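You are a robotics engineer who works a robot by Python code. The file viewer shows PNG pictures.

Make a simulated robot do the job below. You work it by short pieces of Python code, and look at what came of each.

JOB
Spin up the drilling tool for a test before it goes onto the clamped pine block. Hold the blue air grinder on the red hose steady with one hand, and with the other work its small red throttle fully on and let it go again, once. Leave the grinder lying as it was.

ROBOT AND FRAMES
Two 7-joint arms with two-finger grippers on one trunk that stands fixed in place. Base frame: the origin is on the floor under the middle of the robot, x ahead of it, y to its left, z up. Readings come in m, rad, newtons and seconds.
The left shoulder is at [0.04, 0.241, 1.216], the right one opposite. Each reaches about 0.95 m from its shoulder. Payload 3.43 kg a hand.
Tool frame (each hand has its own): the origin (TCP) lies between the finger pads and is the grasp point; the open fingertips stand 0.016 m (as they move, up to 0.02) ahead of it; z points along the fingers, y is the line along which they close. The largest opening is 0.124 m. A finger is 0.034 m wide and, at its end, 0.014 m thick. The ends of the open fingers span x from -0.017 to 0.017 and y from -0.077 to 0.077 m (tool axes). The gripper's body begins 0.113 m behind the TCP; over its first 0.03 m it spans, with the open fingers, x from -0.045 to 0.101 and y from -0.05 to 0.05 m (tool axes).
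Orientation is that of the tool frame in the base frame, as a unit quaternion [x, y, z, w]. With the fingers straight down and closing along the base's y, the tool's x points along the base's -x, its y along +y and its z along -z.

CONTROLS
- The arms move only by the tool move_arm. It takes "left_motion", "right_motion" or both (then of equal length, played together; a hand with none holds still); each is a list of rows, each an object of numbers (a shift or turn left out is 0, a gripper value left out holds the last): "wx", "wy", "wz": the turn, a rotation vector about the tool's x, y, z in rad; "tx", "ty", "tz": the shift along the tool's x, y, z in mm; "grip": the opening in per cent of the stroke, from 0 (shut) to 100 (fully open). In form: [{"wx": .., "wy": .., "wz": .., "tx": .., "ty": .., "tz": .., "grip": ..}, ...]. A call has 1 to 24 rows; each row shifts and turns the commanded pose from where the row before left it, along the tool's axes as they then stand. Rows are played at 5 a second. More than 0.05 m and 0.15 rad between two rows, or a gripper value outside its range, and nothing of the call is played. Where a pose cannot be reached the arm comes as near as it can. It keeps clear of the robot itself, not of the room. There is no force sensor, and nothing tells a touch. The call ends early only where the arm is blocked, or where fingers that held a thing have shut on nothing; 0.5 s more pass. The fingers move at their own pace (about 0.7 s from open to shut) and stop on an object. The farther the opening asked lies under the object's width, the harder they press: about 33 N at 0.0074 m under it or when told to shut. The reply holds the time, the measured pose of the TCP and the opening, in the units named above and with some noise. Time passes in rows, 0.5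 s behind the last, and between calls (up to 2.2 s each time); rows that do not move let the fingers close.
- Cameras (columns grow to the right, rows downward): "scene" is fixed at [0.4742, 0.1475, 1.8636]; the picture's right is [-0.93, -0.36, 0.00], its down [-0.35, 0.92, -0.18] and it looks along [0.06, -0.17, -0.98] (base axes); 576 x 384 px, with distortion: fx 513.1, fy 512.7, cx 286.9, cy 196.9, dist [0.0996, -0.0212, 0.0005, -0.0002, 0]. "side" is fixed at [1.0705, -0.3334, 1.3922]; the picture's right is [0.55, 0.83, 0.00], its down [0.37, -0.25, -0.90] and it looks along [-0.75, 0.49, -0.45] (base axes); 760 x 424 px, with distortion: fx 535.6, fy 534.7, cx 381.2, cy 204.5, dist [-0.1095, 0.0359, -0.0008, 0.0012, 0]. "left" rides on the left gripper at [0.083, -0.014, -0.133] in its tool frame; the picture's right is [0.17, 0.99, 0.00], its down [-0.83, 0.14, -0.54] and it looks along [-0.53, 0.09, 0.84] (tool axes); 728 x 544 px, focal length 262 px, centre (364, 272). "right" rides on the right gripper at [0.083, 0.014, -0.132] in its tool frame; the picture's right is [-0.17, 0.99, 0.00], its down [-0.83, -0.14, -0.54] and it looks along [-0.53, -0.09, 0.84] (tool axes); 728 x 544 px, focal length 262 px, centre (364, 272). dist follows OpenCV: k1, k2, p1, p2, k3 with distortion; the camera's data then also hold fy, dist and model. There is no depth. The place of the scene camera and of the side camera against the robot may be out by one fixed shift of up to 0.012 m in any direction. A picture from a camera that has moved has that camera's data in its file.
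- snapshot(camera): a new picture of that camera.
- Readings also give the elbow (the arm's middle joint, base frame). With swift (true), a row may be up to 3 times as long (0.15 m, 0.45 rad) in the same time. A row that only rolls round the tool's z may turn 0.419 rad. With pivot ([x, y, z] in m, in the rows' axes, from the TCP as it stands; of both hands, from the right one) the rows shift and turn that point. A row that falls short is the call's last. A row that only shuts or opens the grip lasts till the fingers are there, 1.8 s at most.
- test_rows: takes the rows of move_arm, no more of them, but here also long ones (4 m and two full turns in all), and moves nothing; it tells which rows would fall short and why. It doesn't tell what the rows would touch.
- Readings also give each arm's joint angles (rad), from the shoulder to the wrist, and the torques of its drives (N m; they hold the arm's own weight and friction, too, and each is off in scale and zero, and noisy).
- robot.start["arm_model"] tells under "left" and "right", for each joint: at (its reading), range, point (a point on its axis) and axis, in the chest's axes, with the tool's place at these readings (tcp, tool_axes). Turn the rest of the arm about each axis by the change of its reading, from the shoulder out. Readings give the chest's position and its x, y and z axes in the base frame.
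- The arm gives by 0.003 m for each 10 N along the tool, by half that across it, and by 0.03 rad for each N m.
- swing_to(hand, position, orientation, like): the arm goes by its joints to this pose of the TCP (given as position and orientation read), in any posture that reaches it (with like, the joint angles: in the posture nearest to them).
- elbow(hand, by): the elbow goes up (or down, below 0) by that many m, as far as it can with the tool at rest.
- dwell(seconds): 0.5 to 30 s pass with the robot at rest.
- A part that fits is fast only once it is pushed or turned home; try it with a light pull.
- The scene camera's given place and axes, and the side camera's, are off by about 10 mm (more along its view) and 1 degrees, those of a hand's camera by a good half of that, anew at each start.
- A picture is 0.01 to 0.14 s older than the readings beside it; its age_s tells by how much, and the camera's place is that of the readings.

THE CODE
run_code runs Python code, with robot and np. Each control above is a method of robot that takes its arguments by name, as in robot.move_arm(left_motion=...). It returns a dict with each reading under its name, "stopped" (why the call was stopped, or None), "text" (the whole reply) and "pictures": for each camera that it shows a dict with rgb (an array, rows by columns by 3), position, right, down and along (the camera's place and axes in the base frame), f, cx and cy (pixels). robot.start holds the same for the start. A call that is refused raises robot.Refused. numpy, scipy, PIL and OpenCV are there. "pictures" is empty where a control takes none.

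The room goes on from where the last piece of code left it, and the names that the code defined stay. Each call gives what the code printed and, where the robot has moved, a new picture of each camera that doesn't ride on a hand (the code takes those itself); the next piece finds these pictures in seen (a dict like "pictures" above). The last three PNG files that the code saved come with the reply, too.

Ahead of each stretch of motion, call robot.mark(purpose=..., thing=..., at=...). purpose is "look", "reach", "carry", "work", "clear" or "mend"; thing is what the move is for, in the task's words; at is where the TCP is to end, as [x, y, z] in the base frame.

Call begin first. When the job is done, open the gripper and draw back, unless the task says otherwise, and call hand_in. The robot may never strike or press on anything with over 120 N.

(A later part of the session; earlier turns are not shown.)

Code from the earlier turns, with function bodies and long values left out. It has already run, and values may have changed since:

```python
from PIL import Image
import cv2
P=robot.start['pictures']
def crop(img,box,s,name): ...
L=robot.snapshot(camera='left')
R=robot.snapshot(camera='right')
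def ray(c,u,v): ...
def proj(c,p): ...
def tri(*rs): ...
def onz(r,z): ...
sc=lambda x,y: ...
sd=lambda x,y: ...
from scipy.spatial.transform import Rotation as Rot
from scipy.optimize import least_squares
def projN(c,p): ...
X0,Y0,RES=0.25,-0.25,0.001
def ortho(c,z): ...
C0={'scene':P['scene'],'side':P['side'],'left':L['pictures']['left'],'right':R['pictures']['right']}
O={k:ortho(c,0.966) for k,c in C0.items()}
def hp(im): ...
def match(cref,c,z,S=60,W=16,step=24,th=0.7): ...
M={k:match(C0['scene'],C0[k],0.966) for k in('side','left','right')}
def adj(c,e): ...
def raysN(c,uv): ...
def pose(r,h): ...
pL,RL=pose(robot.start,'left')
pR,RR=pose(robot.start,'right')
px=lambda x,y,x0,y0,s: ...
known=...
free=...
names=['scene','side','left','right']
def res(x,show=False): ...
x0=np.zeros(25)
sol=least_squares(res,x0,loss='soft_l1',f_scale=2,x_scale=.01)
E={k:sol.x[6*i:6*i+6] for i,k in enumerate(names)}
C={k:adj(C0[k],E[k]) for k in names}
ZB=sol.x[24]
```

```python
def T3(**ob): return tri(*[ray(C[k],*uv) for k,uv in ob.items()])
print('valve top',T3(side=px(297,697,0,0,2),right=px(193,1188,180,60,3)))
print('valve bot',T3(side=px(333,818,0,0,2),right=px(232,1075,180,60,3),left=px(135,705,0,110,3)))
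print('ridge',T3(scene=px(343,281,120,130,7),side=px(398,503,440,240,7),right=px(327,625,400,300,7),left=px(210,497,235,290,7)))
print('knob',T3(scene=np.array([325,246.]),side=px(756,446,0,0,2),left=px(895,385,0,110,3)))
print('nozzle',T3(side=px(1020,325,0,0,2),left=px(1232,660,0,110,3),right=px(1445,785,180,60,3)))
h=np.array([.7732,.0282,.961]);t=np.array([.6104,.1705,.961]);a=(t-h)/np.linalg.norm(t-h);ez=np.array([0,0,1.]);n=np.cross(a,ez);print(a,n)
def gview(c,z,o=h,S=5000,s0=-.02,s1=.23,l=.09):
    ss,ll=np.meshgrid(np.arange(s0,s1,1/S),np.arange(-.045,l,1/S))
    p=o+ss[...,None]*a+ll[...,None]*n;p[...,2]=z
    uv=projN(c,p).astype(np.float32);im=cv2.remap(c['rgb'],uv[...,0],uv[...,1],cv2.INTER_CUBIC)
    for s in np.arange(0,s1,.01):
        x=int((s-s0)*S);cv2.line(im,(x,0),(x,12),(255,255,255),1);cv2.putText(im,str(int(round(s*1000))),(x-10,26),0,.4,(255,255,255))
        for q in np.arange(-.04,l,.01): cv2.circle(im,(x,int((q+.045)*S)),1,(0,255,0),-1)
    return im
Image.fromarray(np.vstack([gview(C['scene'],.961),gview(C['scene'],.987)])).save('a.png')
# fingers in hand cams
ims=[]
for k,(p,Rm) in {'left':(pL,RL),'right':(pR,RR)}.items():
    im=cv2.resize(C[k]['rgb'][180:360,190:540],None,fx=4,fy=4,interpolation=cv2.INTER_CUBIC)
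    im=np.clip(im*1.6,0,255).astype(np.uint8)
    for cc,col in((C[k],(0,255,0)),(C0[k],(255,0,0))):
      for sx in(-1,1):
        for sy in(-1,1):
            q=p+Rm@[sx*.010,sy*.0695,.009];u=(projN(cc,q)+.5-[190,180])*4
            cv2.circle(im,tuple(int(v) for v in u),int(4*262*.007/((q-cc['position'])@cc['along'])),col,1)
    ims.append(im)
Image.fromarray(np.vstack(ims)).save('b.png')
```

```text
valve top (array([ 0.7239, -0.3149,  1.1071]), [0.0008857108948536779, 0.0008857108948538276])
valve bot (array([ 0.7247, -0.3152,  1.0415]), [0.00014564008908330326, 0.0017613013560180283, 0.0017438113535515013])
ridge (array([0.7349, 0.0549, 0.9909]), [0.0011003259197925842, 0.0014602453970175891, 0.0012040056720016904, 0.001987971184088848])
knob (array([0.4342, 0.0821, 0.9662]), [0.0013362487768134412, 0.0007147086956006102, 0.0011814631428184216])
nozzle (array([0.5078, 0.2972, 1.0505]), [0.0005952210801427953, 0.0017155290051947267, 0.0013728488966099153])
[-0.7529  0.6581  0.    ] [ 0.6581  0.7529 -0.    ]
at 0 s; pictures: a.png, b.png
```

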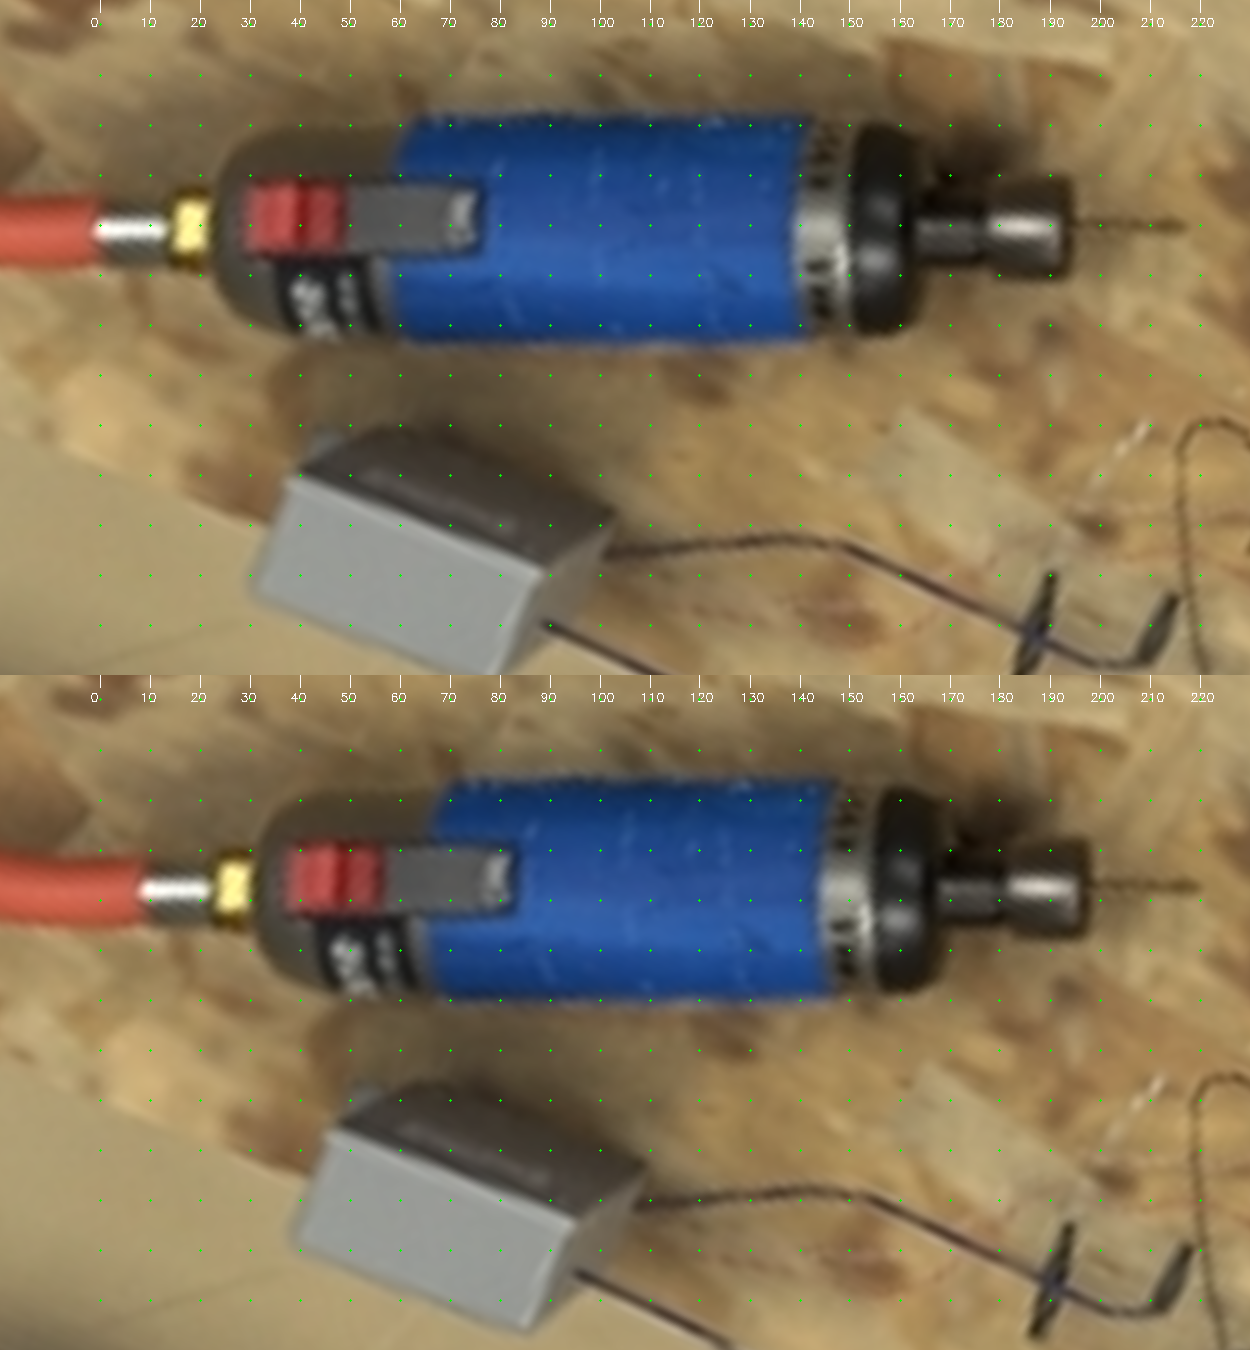

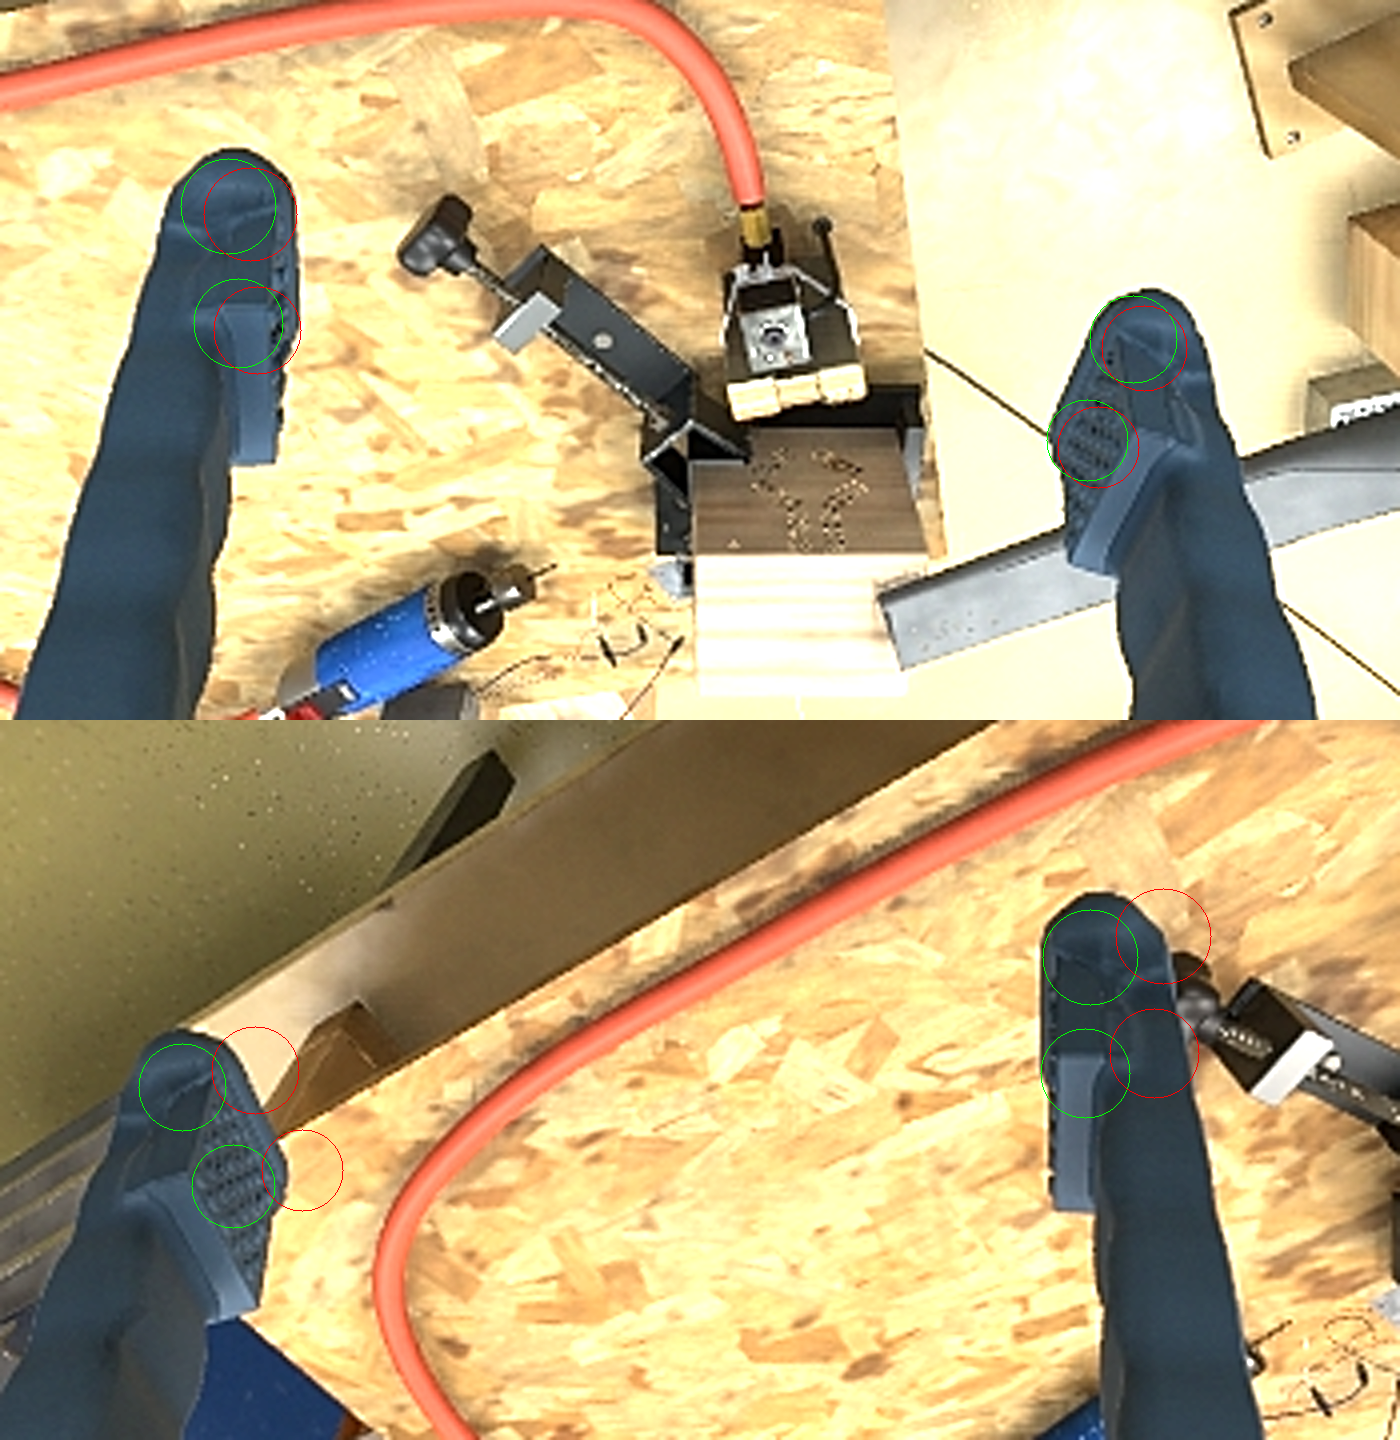

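```python
from scipy.spatial.transform import Slerp
def G(s,l,z): p=h+s*a+l*n; p[2]=z; return p
def toG(p): return np.array([(p-h)@a,(p-h)@n,p[2]])
def frame(z,x):
    z=z/np.linalg.norm(z);x=x-(x@z)*z;x/=np.linalg.norm(x);return np.stack([x,np.cross(z,x),z],1)
th=np.radians(12);RLg=frame(-a*np.sin(th)-ez*np.cos(th),a)
ph=np.radians(43);le=np.radians(11)
u=(-n*np.sin(ph)+ez*np.cos(ph))*np.cos(le)-a*np.sin(le)
RRg=frame(-u,-n*np.cos(ph)-ez*np.sin(ph))
print(RLg,RRg,RRg[:,1]@a)
def rows_from(p,Rm,poses,grips=None):
    rows=[]
    for i,(q,Q) in enumerate(poses):
        d=Rm.T@(q-p)*1000;w=Rot.from_matrix(Rm.T@Q).as_rotvec()
        r=dict(tx=d[0],ty=d[1],tz=d[2],wx=w[0],wy=w[1],wz=w[2])
        if grips is not None and grips[i] is not None: r['grip']=grips[i]
        rows.append({k:float(v) for k,v in r.items()});p,Rm=q,Q
    return rows
def bez(pts,t):
    pts=[np.array(p,float) for p in pts]
    while len(pts)>1: pts=[(1-t)*p+t*q for p,q in zip(pts[:-1],pts[1:])]
    return pts[0]
def path(pts,R0,R1,N):
    sl=Slerp([0,1],Rot.from_matrix([R0,R1]));ts=np.arange(1,N+1)/N;ts=np.clip(3*ts**2-2*ts**3,0,1)
    return [(bez(pts,t),sl(t).as_matrix()) for t in ts]
gL=G(.122,.001,.9595);preL=gL-RLg[:,2]*.065
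gR=G(.018,0.001,1.005);preR=gR+np.array([0,0,.03])-n*.025
pathL=path([pL,preL+[-.09,.02,.13],preL],RL,RLg,16)
pathR=path([pR,preR+[-.13,-.09,.08],preR],RR,RRg,16)
rl=rows_from(pL,RL,pathL,list(np.linspace(98,60,16)));rr=rows_from(pR,RR,pathR,[max(0,100-10*(i+1)) for i in range(16)])
print(max(np.linalg.norm([r['tx'],r['ty'],r['tz']]) for r in rl+rr))
tl=rows_from(pL,RL,pathL+[(gL,RLg)]*3);tr=rows_from(pR,RR,pathR+[(preR,RRg),(gR,RRg),(gR+a*.035,RRg)])
print(robot.test_rows(left_motion=tl,right_motion=tr)['text'])
```

```text
[[-0.7365  0.6581  0.1565]
 [ 0.6437  0.7529 -0.1368]
 [-0.2079 -0.     -0.9781]] [[-0.4813 -0.8247  0.2969]
 [-0.5507  0.548   0.6296]
 [-0.682   0.1395 -0.7179]] 0.9816271834476641
44.457021259465165
left hand would fall short: row 9, 10, 11, 12, 13, 14, 15, 16, 17, 18, 19 (row 9: joint 7 at its end (1 is at the shoulder); short by 0.012 m and 0.017 rad; another posture of the arm reaches the last pose)
right hand would fall short: row 10, 11, 12, 13, 14, 15, 16, 17, 18, 19 (row 10: joint 7 at its end (1 is at the shoulder); short by 0.038 m and 0.105 rad; another posture of the arm reaches the last pose)
at 0 s; pictures: scene, side
```

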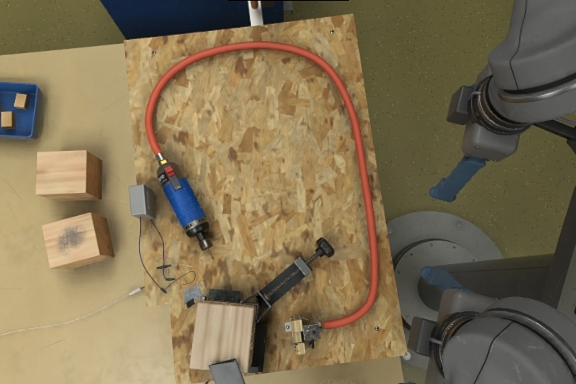

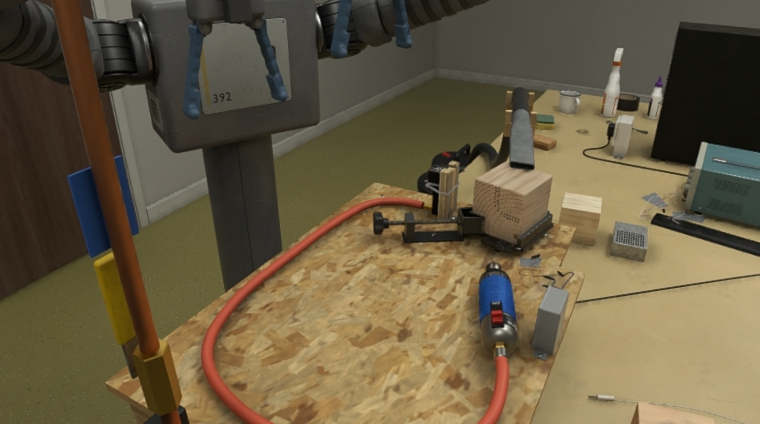

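```python
AM=robot.start['arm_model'];CH=np.array(robot.start['chest position'])
def fk(hd,q):
    m=AM[hd];Rm=np.eye(3);t=np.zeros(3);pts=[]
    for i in range(7):
        ax=np.array(m['axis'][i]);ax/=np.linalg.norm(ax);pt=np.array(m['point'][i]);pts.append(Rm@pt+t+CH)
        Ri=Rot.from_rotvec(ax*(q[i]-m['at'][i])).as_matrix();t=t+Rm@(pt-Ri@pt);Rm=Rm@Ri
    return Rm@np.array(m['tcp'])+t+CH,Rm@np.array(m['tool_axes']).T,np.array(pts)
def ikpath(hd,q,poses):
    q=np.array(q,float);out=[]
    for p,Q in poses:
        def e(q):
            pp,RR_,_=fk(hd,q);return np.r_[pp-p,.3*Rot.from_matrix(RR_@Q.T).as_rotvec()]
        for it in range(8):
            e0=e(q);J=np.stack([(e(q+1e-5*np.eye(7)[i])-e0)/1e-5 for i in range(7)],1)
            q=q-J.T@np.linalg.solve(J@J.T+1e-5*np.eye(6),e0)
        out.append(q.copy())
    return np.array(out),np.linalg.norm(e(q))
qL=robot.start['left_joint angles'];qR=robot.start['right_joint angles']
print(ikpath('left',qL,pathL+[(gL,RLg)])[0][-1],ikpath('right',qR,pathR+[(gR,RRg)])[0][-1])
for thd in(25,35):
    th=np.radians(thd);Q=frame(-a*np.sin(th)-ez*np.cos(th),-a);pre=gL-Q[:,2]*.07
    pa=path([pL,pre+[-.09,.0,.13],pre],RL,Q,20)+[(gL,Q)]
    q,e=ikpath('left',qL,pa);print('L',thd,Rot.from_matrix(RL.T@Q).magnitude(),q[-1],e,fk('left',q[-1])[2][3:]);print(robot.test_rows(left_motion=rows_from(pL,RL,pa))['text'])
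for roll in(15,30,45,180):
    Q=RRg@Rot.from_rotvec([0,0,np.radians(roll)]).as_matrix()
    pa=path([pR,preR+[-.13,-.09,.08],preR],RR,Q,20)+[(gR,Q),(gR+a*.035,Q)]
    q,e=ikpath('right',qR,pa);print('R',roll,Rot.from_matrix(RR.T@Q).magnitude(),q[-2],e,fk('right',q[-2])[2][3:]);print(robot.test_rows(right_motion=rows_from(pR,RR,pa))['text'])
```

```text
[ 1.518   0.4075 -1.5217  1.2041 -2.1344  1.6398 -3.5552] [ 1.4011  0.2018 -1.2803  0.8673 -1.7698  1.1621 -3.8667]
L 25 2.3396248854548327 [ 1.1392  0.4595 -0.9559  1.4333 -2.5992  1.7558 -0.4869] 2.487789899805323e-16 [[0.3561 0.3815 1.0891]
 [0.4509 0.3276 1.1098]
 [0.604  0.1773 1.1816]
 [0.6215 0.1621 1.1317]]
every row is in reach
L 35 2.359081486592131 [ 1.0144  0.5219 -0.8622  1.5649 -2.5812  1.5714 -0.4096] 2.0378884859546579e-16 [[0.3305 0.404  1.0581]
 [0.4247 0.3499 1.0811]
 [0.5762 0.2016 1.1602]
 [0.6    0.181  1.1151]]
every row is in reach
R 15 0.9485728362562911 [ 1.3922  0.199  -1.2574  0.8672 -1.7951  1.1743 -3.6077] 5.258680405854581e-17 [[ 0.4009 -0.2839  1.1594]
 [ 0.505  -0.2453  1.1598]
 [ 0.6876 -0.1134  1.1809]
 [ 0.7039 -0.0788  1.1414]]
right hand would fall short: row 13, 14, 15, 16, 17, 18, 19, 21 (row 13: joint 7 at its end (1 is at the shoulder); short by 0.01 m and 0.017 rad; another posture of the arm reaches the last pose)
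R 30 0.8251930114410918 [ 1.3835  0.1961 -1.2351  0.8671 -1.8197  1.1863 -3.3488] 1.9545025790018636e-16 [[ 0.4006 -0.2831  1.1569]
 [ 0.5047 -0.2446  1.1577]
 [ 0.6876 -0.1134  1.1809]
 [ 0.7039 -0.0788  1.1414]]
right hand would fall short: row 15, 16, 17, 18, 19, 21 (row 15: joint 7 at its end (1 is at the shoulder); short by 0.008 m and 0.017 rad; another posture of the arm reaches the last pose)
R 45 0.7696070179257359 [ 1.3751  0.1932 -1.2135  0.8671 -1.8434  1.1979 -3.0901] 3.4052893024886084e-16 [[ 0.4003 -0.2822  1.1545]
 [ 0.5045 -0.2439  1.1556]
 [ 0.6876 -0.1134  1.1809]
 [ 0.7039 -0.0788  1.1414]]
right hand would fall short: row 21 (row 21: joint 7 at its end (1 is at the shoulder); short by 0.024 m and 0.0 rad; another posture of the arm reaches the last pose)
R 180 2.372924928048116 [ 1.3173  0.1671 -1.0601  0.8677 -2.0114  1.2819 -0.7629] 3.3148884431668346e-16 [[ 0.3979 -0.2747  1.1378]
 [ 0.5024 -0.2376  1.1416]
 [ 0.6875 -0.1135  1.1809]
 [ 0.7039 -0.0789  1.1414]]
every row is in reach
at 0 s; pictures: scene, side
```

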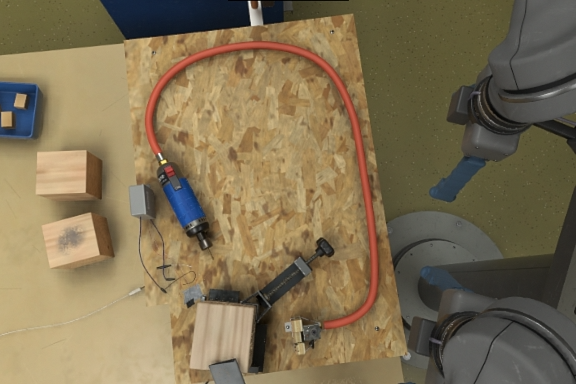

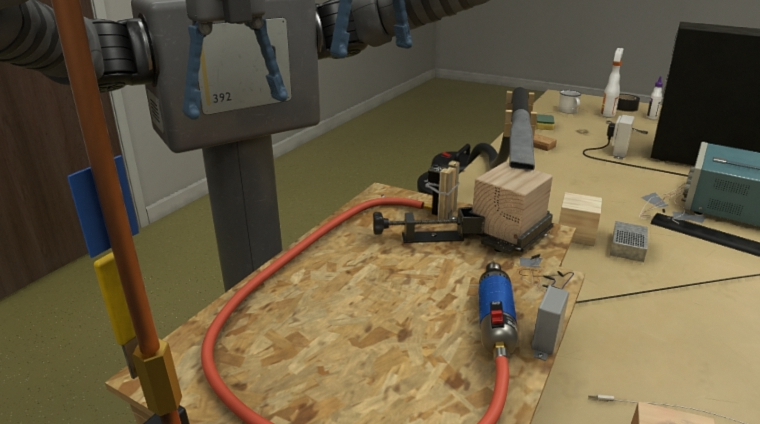

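```python
r=robot.test_rows(left_motion=[{'tz':1}]);print({k:v for k,v in r.items() if k!='pictures'})
crop(C0['left']['rgb'],(400,130,728,370),4,'a.png');crop(C0['side']['rgb'],(400,70,600,220),6,'b.png')
print(T3(left=np.array([580,280.]),side=np.array([521,116.])))
print(T3(left=np.array([725,232.]),side=np.array([520,95.])))
print('post',T3(left=px(1168,505,0,110,3),side=px(900,333,0,0,2)))
```

```text
{'stopped': None, 'text': 'every row is in reach', 'every row is in reach': ''}
(array([0.3449, 0.4961, 1.054 ]), [0.0008105926334715412, 0.0008105926334716861])
(array([0.2309, 0.6147, 1.0572]), [0.0012537926605284448, 0.001253792660528221])
post (array([0.4288, 0.2351, 1.0303]), [0.00023158204070069437, 0.00023158204070064804])
at 0 s; pictures: scene, side, a.png, b.png
```

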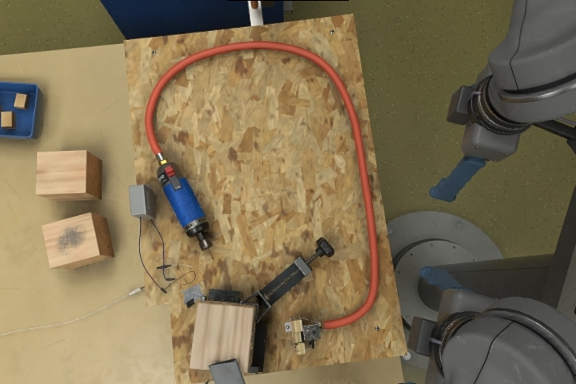

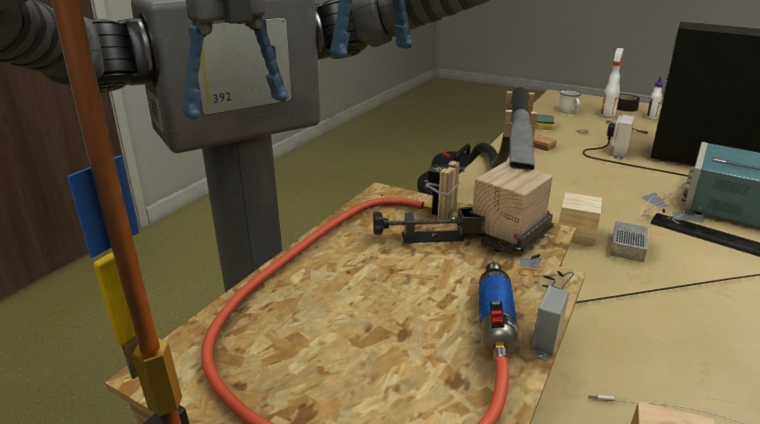

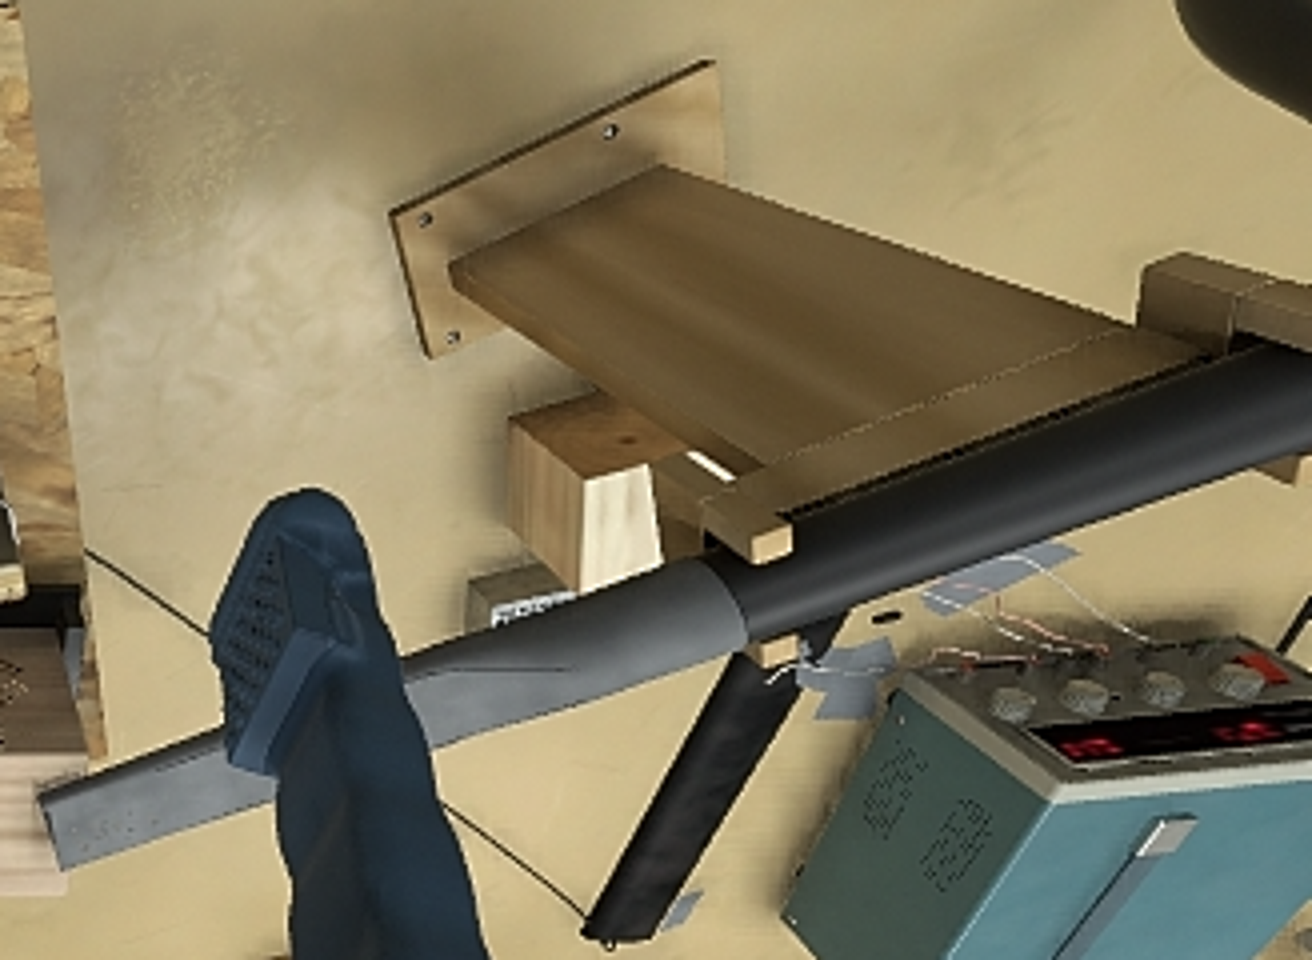

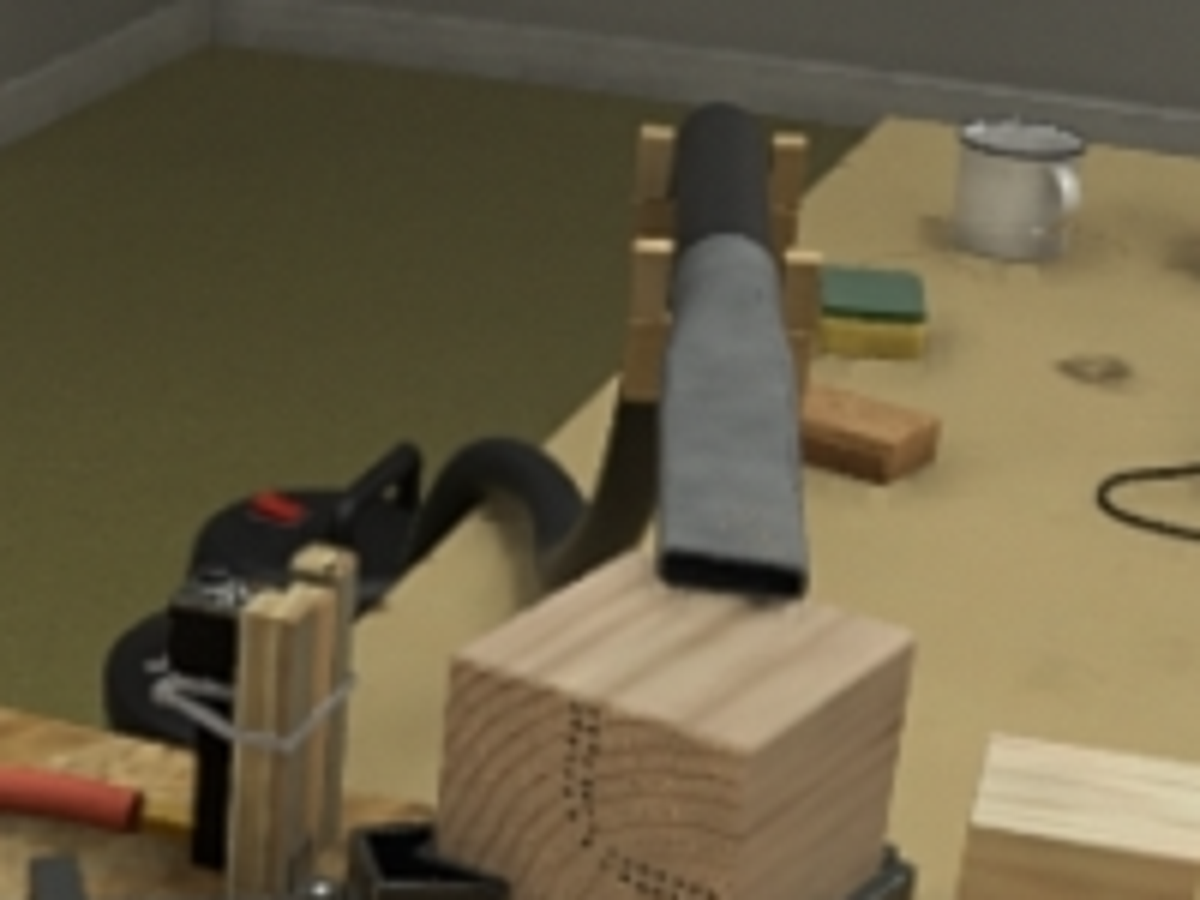

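```python
from scipy.spatial import cKDTree
def boxp(x,y,z,st=.01): return np.stack(np.meshgrid(*[np.linspace(u[0],u[1],max(2,int((u[1]-u[0])/st)+1)) for u in(x,y,z)]),-1).reshape(-1,3)
def handp(op):
    w=boxp((-.06,.06),(-.06,.06),(-.31,-.17));w=w[np.hypot(w[:,0],w[:,1])<.062]
    f=boxp((-.017,.017),(0,.014),(-.113,.017),.007);f[:,1]+=op/2+(.032-op/2)*(-f[:,2]/.113).clip(0,1)
    return np.vstack([boxp((-.047,.105),(-.05,.05),(-.165,-.113)),w,f,f*[1,-1,1]])
def seg(p,q): return np.linspace(p,q,30)
tube=seg([.52,.30,1.05],[.23,.615,1.05]);pipe=seg([.724,-.315,.8],[.724,-.315,1.6])
blk=np.array([[.5095,.2163,1.04]])+boxp((0,.09),(0,.1),(-.09,0))@np.array([[.958,.287,0],[-.287,.958,0],[0,0,1]])
def dist(A,B): return cKDTree(A).query(B)[0].min()
def check(pl,pr,ql,qr,ol,orr):
    Ql,_=ikpath('left',ql,pl);Qr,_=ikpath('right',qr,pr)
    for i in range(len(pl)):
        A=pl[i][0]+handp(ol[i])@pl[i][1].T;B=pr[i][0]+handp(orr[i])@pr[i][1].T
        jl=fk('left',Ql[i])[2];jr=fk('right',Qr[i])[2]
        print(i,'hands %.3f blk %.3f pipe %.3f forearm-tube %.3f'%(dist(A,B),dist(A,blk),dist(B,pipe)-.02,dist(seg(jl[3],jl[5]),tube)-.08),jl[3],'q4',Ql[i][3].round(2),Qr[i][3].round(2))
th=np.radians(33);RLg=frame(-a*np.sin(th)-ez*np.cos(th),-a)
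ph=np.radians(45);le=np.radians(11)
u=(-n*np.sin(ph)+ez*np.cos(ph))*np.cos(le)-a*np.sin(le)
RRg=frame(-u,n*np.cos(ph)+ez*np.sin(ph))
gL=G(.123,.001,.964);preL=gL+ez*.10+a*.015
gR=G(.018,0.001,1.005);preR=gR+ez*.04-n*.04-a*.005
def path(pts,R0,R1,N,ramp=.25):
    sl=Slerp([0,1],Rot.from_matrix([R0,R1]));tm=(np.arange(N)+.5)/N;v=np.minimum(1,np.minimum(tm,1-tm)/ramp);ts=np.clip(np.cumsum(v)/v.sum(),0,1)
    return [(bez(pts,t),sl(t).as_matrix()) for t in ts]
pathL=path([pL,np.array([.52,.19,1.22]),preL],RL,RLg,22)
pathR=path([pR,np.array([.52,-.12,1.14]),preR],RR,RRg,22)
gl=np.linspace(100,60,23)[1:];gr=np.array([max(0,100-6*(i+1)) for i in range(22)])
check(pathL+[(gL,RLg)]*3,pathR+[(preR,RRg),(gR,RRg),(gR+a*.033,RRg)],qL,qR,list(gl*.00124)+[.05]*3,list(gr*.00124)+[0]*3)
rl=rows_from(pL,RL,pathL,gl);rr=rows_from(pR,RR,pathR,gr)
print(max(np.linalg.norm([r['wx'],r['wy'],r['wz']]) for r in rl+rr))
print(robot.test_rows(left_motion=rl,right_motion=rr)['text'])
```

```text
0 hands 0.111 blk 0.252 pipe 0.365 forearm-tube 0.218 [0.2999 0.4674 1.3442] q4 2.18 2.16
1 hands 0.116 blk 0.248 pipe 0.358 forearm-tube 0.215 [0.2992 0.4699 1.3412] q4 2.16 2.14
2 hands 0.122 blk 0.241 pipe 0.345 forearm-tube 0.210 [0.2985 0.4734 1.3362] q4 2.14 2.12
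3 hands 0.129 blk 0.232 pipe 0.320 forearm-tube 0.202 [0.298  0.4775 1.3291] q4 2.1 2.08
4 hands 0.137 blk 0.220 pipe 0.289 forearm-tube 0.193 [0.2984 0.4814 1.3199] q4 2.06 2.03
5 hands 0.133 blk 0.204 pipe 0.254 forearm-tube 0.181 [0.3    0.4844 1.3083] q4 2.01 1.96
6 hands 0.130 blk 0.189 pipe 0.223 forearm-tube 0.169 [0.3025 0.486  1.2964] q4 1.96 1.9
7 hands 0.128 blk 0.173 pipe 0.193 forearm-tube 0.156 [0.3057 0.4863 1.2842] q4 1.91 1.83
8 hands 0.129 blk 0.157 pipe 0.166 forearm-tube 0.143 [0.3094 0.4856 1.2715] q4 1.87 1.77
9 hands 0.130 blk 0.141 pipe 0.144 forearm-tube 0.130 [0.3133 0.4838 1.2585] q4 1.83 1.71
10 hands 0.133 blk 0.125 pipe 0.123 forearm-tube 0.117 [0.3175 0.4812 1.2452] q4 1.8 1.65
11 hands 0.138 blk 0.112 pipe 0.106 forearm-tube 0.103 [0.3216 0.4776 1.2314] q4 1.77 1.59
12 hands 0.144 blk 0.102 pipe 0.092 forearm-tube 0.089 [0.3259 0.4731 1.2173] q4 1.74 1.53
13 hands 0.148 blk 0.098 pipe 0.079 forearm-tube 0.075 [0.3301 0.4675 1.2029] q4 1.72 1.47
14 hands 0.130 blk 0.101 pipe 0.069 forearm-tube 0.061 [0.3342 0.4607 1.1882] q4 1.7 1.41
15 hands 0.113 blk 0.109 pipe 0.063 forearm-tube 0.047 [0.3384 0.4527 1.1734] q4 1.68 1.35
16 hands 0.097 blk 0.110 pipe 0.061 forearm-tube 0.034 [0.3425 0.4432 1.1584] q4 1.66 1.29
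17 hands 0.086 blk 0.111 pipe 0.062 forearm-tube 0.023 [0.3458 0.4342 1.1461] q4 1.64 1.23
18 hands 0.079 blk 0.111 pipe 0.065 forearm-tube 0.016 [0.3483 0.4263 1.1365] q4 1.62 1.18
19 hands 0.075 blk 0.106 pipe 0.069 forearm-tube 0.011 [0.3501 0.4202 1.1297] q4 1.61 1.14
20 hands 0.073 blk 0.101 pipe 0.071 forearm-tube 0.008 [0.3511 0.4164 1.1256] q4 1.6 1.12
21 hands 0.072 blk 0.100 pipe 0.072 forearm-tube 0.008 [0.3514 0.4151 1.1243] q4 1.6 1.11
22 hands 0.070 blk 0.039 pipe 0.072 forearm-tube -0.012 [0.3367 0.4027 1.0689] q4 1.55 1.11
23 hands 0.051 blk 0.039 pipe 0.097 forearm-tube -0.012 [0.3367 0.4027 1.0689] q4 1.55 0.9
24 hands 0.019 blk 0.039 pipe 0.125 forearm-tube -0.012 [0.3367 0.4027 1.0689] q4 1.55 1.05
0.1435419884105546
every row is in reach
at 0 s; pictures: scene, side
```

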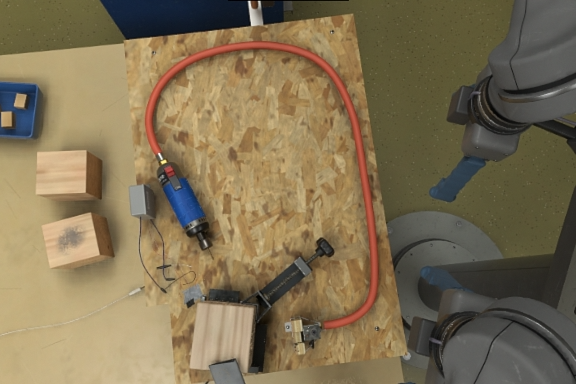

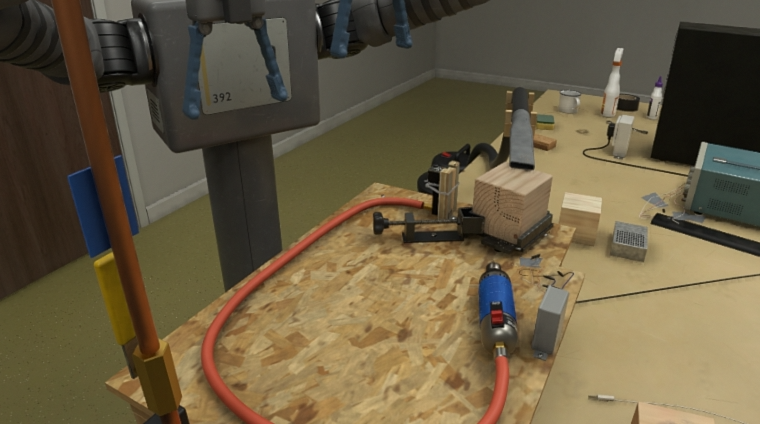

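```python
th=np.radians(35);RLg=frame(-a*np.sin(th)-ez*np.cos(th),-a)
preL=gL+ez*.135+a*.02
pathL=path([pL,np.array([.55,.17,1.25]),preL],RL,RLg,22)
pathR=path([pR,np.array([.52,-.075,1.14]),preR],RR,RRg,22)
check(pathL[::3],pathR[::3],qL,qR,(gl*.00124)[::3],(gr*.00124)[::3])
rl=rows_from(pL,RL,pathL,gl);rr=rows_from(pR,RR,pathR,gr)
t=robot.test_rows(left_motion=rl,right_motion=rr)['text'];print(t)
assert t.startswith('every')
robot.mark(purpose='reach',thing='blue air grinder',at=[float(v) for v in preL])
r1=robot.move_arm(left_motion=rl,right_motion=rr);print(r1['text'])
cmd={'left':(preL,RLg),'right':(preR,RRg)}
def err(r):
    for hd in cmd:
        p,Q=pose(r,hd);print(hd,'G',toG(p),'dp',p-cmd[hd][0],'dr',Rot.from_matrix(cmd[hd][1].T@Q).as_rotvec())
err(r1)
L1=robot.snapshot(camera='left')['pictures']['left'];R1=robot.snapshot(camera='right')['pictures']['right']
Image.fromarray(np.hstack([L1['rgb'],R1['rgb']])).save('c.png')
```

```text
0 hands 0.110 blk 0.252 pipe 0.366 forearm-tube 0.219 [0.3    0.4672 1.3445] q4 2.18 2.16
1 hands 0.120 blk 0.233 pipe 0.324 forearm-tube 0.206 [0.2997 0.474  1.3326] q4 2.08 2.07
2 hands 0.110 blk 0.194 pipe 0.231 forearm-tube 0.178 [0.3083 0.4763 1.3054] q4 1.89 1.89
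3 hands 0.112 blk 0.156 pipe 0.155 forearm-tube 0.143 [0.3222 0.4707 1.2713] q4 1.75 1.7
4 hands 0.132 blk 0.129 pipe 0.103 forearm-tube 0.104 [0.335  0.4607 1.232 ] q4 1.67 1.52
5 hands 0.112 blk 0.132 pipe 0.073 forearm-tube 0.062 [0.3447 0.4461 1.1887] q4 1.63 1.34
6 hands 0.095 blk 0.128 pipe 0.069 forearm-tube 0.028 [0.3503 0.4286 1.1514] q4 1.62 1.18
7 hands 0.089 blk 0.124 pipe 0.072 forearm-tube 0.018 [0.3519 0.4211 1.1386] q4 1.62 1.11
every row is in reach
clock: 4.9
left_position: [0.6662, 0.1224, 1.0987]
left_orientation: [0.893, -0.335, 0.283, 0.106]
left_opening: 0.0743
left_joint angles: [1.257, 0.571, -0.855, 1.625, -2.51, 1.815, -0.428]
left_joint torques: [23.34, 1.59, 9.07, 4.05, -0.31, -0.58, 0.18]
left_elbow: [0.353, 0.4187, 1.138]
right_position: [0.7376, 0.0059, 1.0436]
right_orientation: [0.821, 0.416, 0.311, -0.239]
right_opening: 0.0001
right_joint angles: [1.318, 0.323, -1.061, 1.107, -1.99, 1.304, -0.677]
right_joint torques: [23.1, -0.62, 8.62, 3.08, 0.28, -0.57, -0.07]
right_elbow: [0.3897, -0.3316, 1.1424]
left joints allow a turn about the tool's z of: [2.793, -3.665]
right joints allow a turn about the tool's z of: [4.014, -2.269]
chest position: [0.0001, 0.0006, 1.2148]
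chest axes: [[1.0, 0.0, 0.0], [0.0, 1.0, 0.0], [0.0, 0.0, 1.0]]
left G [0.1426 0.0005 1.0987] dp [ 0.     -0.0007 -0.0003] dr [ 0.0006  0.0028 -0.0003]
right G [ 0.0121 -0.0402  1.0436] dp [-0.0001 -0.0015 -0.0014] dr [ 0.0028  0.0016 -0.0047]
at 5 s; pictures: scene, side, c.png
```

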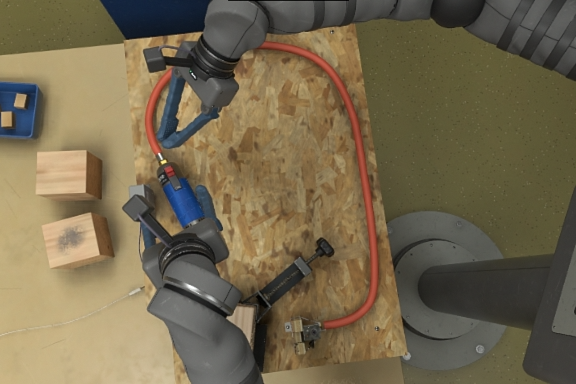

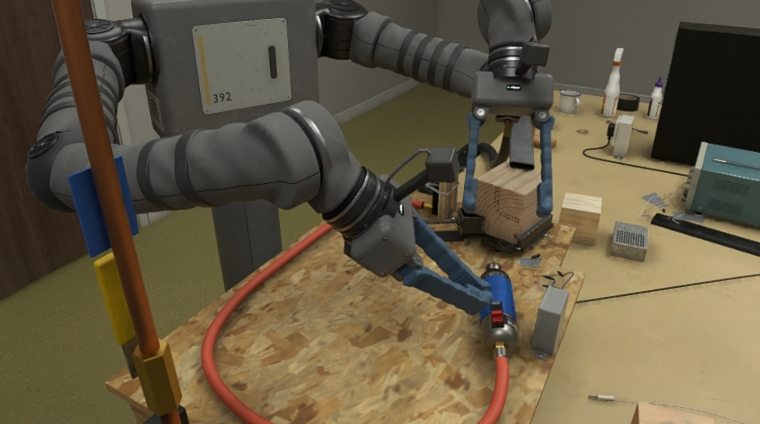

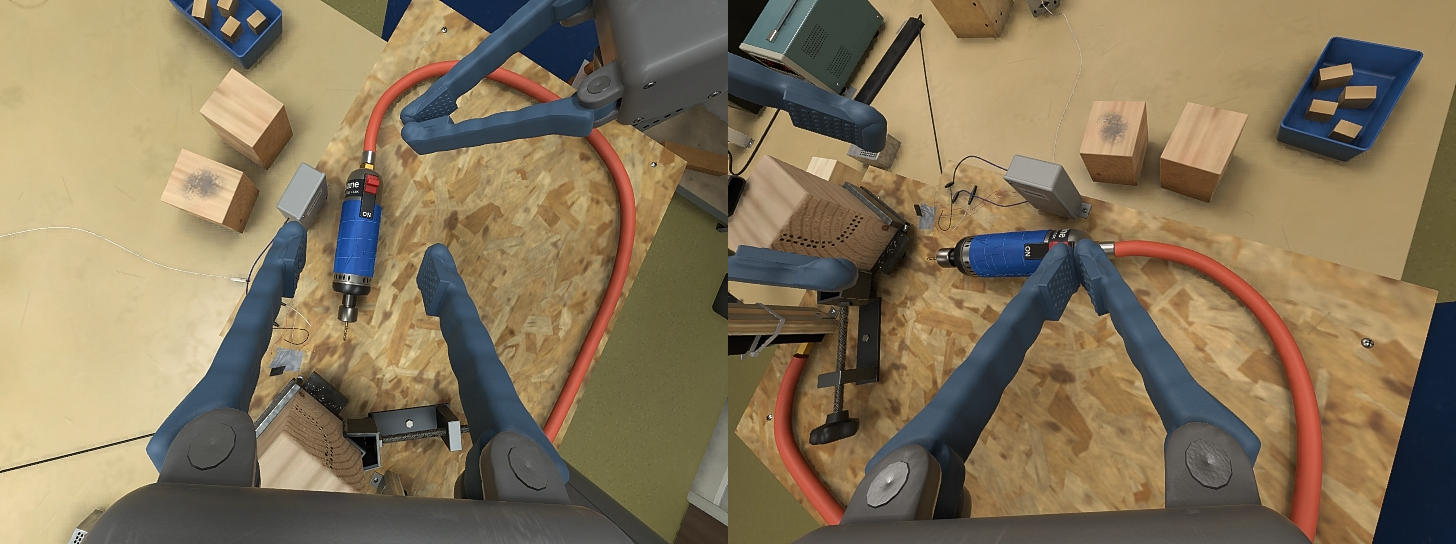

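```python
V={'scene':('scene',C0['scene']),'side':('side',C0['side']),'left':('left',C0['left']),'right':('right',C0['right']),'L1':('left',L1),'R1':('right',R1)}
for k in V:
    if k!='scene': M[k]=match(C['scene'],adj(V[k][1],E[V[k][0]]),ZB,S=20)
print({k:len(v[0]) for k,v in M.items()})
def res(x,show=False):
    Ee={k:x[6*i:6*i+6] for i,k in enumerate(names)}; z=x[24]; r=[]
    hv=[k for k in V if k not in('scene','side')]
    C={k:adj(c,Ee[m]+(x[25+6*hv.index(k):31+6*hv.index(k)] if k in hv else 0)) for k,(m,c) in V.items()}
    r.append((x[25:].reshape(-1,6)/[.0005,.0005,.0005,.002,.002,.002]).ravel())
    for k,(aa,b) in M.items():
        d=raysN(C['scene'],aa);o=C['scene']['position'];p=o+d*((z-o[2])/d[:,2:]); e=(projN(C[k],p)-b); r.append(e.ravel()/0.6)
        if show: print(k,np.median(abs(e)))
    for k,p,uv in known:
        e=projN(C[k],p)-uv; r.append(e/1.2)
    for nn,ob in free.items():
        p,_=tri(*[ray(C[k],*uv) for k,uv in ob.items()])
        e=np.array([projN(C[k],p)-uv for k,uv in ob.items()]); r.append(e.ravel()/0.8)
        if show: print(nn,toG(p),abs(e).max())
    for i,k in enumerate(names):
        s=np.array([.01,.01,.016,.014,.014,.014]) if i<2 else np.array([.006,.006,.008,.008,.008,.008])
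        r.append(x[6*i:6*i+6]/s)
    return C if show else np.concatenate(r)
def refit():
    global sol,C,E,ZB
    x0=np.zeros(25+6*(len(V)-2));x0[:len(sol.x)]=sol.x
    sol=least_squares(res,x0,loss='soft_l1',f_scale=2,x_scale=.01);C=res(sol.x,True);print(sol.x[:24].reshape(4,6),sol.x[24],sol.x[25:].reshape(-1,6))
    E={k:sol.x[6*i:6*i+6] for i,k in enumerate(names)};ZB=sol.x[24]
refit()
crop(L1['rgb'],(310,135,410,350),6,'a.png');crop(R1['rgb'],(190,210,400,300),7,'b.png');crop(L1['rgb'],(335,140,405,230),12,'c.png')
```

```text
{'side': 173, 'left': 130, 'right': 172, 'L1': 126, 'R1': 91}
side 0.05838535125560895
left 0.06256822806341233
right 0.05482492121581117
L1 0.12270945568111813
R1 0.30401492454515733
hose_end [ 0.003  -0.0032  0.9669] 1.18035225534274
ON [ 0.0798 -0.0068  0.9849] 0.5956203488799474
tip [ 0.2165 -0.0027  0.9629] 0.3935943652051037
boxB [0.0529 0.0411 1.0025] 0.2711392266420489
boxC [0.1012 0.0596 1.0025] 0.7705409747280783
blkA [ 0.3212 -0.0336  1.044 ] 1.3379809893041283
blkB [0.2736 0.0417 1.0416] 2.5745845643701273
[[-0.0149  0.0138  0.0004 -0.0154  0.011   0.0045]
 [ 0.0013  0.0048  0.0012 -0.0062 -0.0007 -0.0025]
 [-0.0012  0.0029  0.0012 -0.0027  0.0078  0.0041]
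 [ 0.0122  0.0004  0.0012  0.0046 -0.0077 -0.0044]] 0.9400885992425067 [[-0.      0.     -0.0005 -0.0013 -0.0027  0.0003]
 [ 0.0001 -0.0001 -0.0002 -0.0015  0.0024 -0.0001]
 [ 0.     -0.      0.0005  0.0011  0.0036 -0.    ]
 [-0.      0.0001  0.0002  0.0018 -0.0032 -0.0001]]
at 5 s; pictures: a.png, b.png, c.png
```

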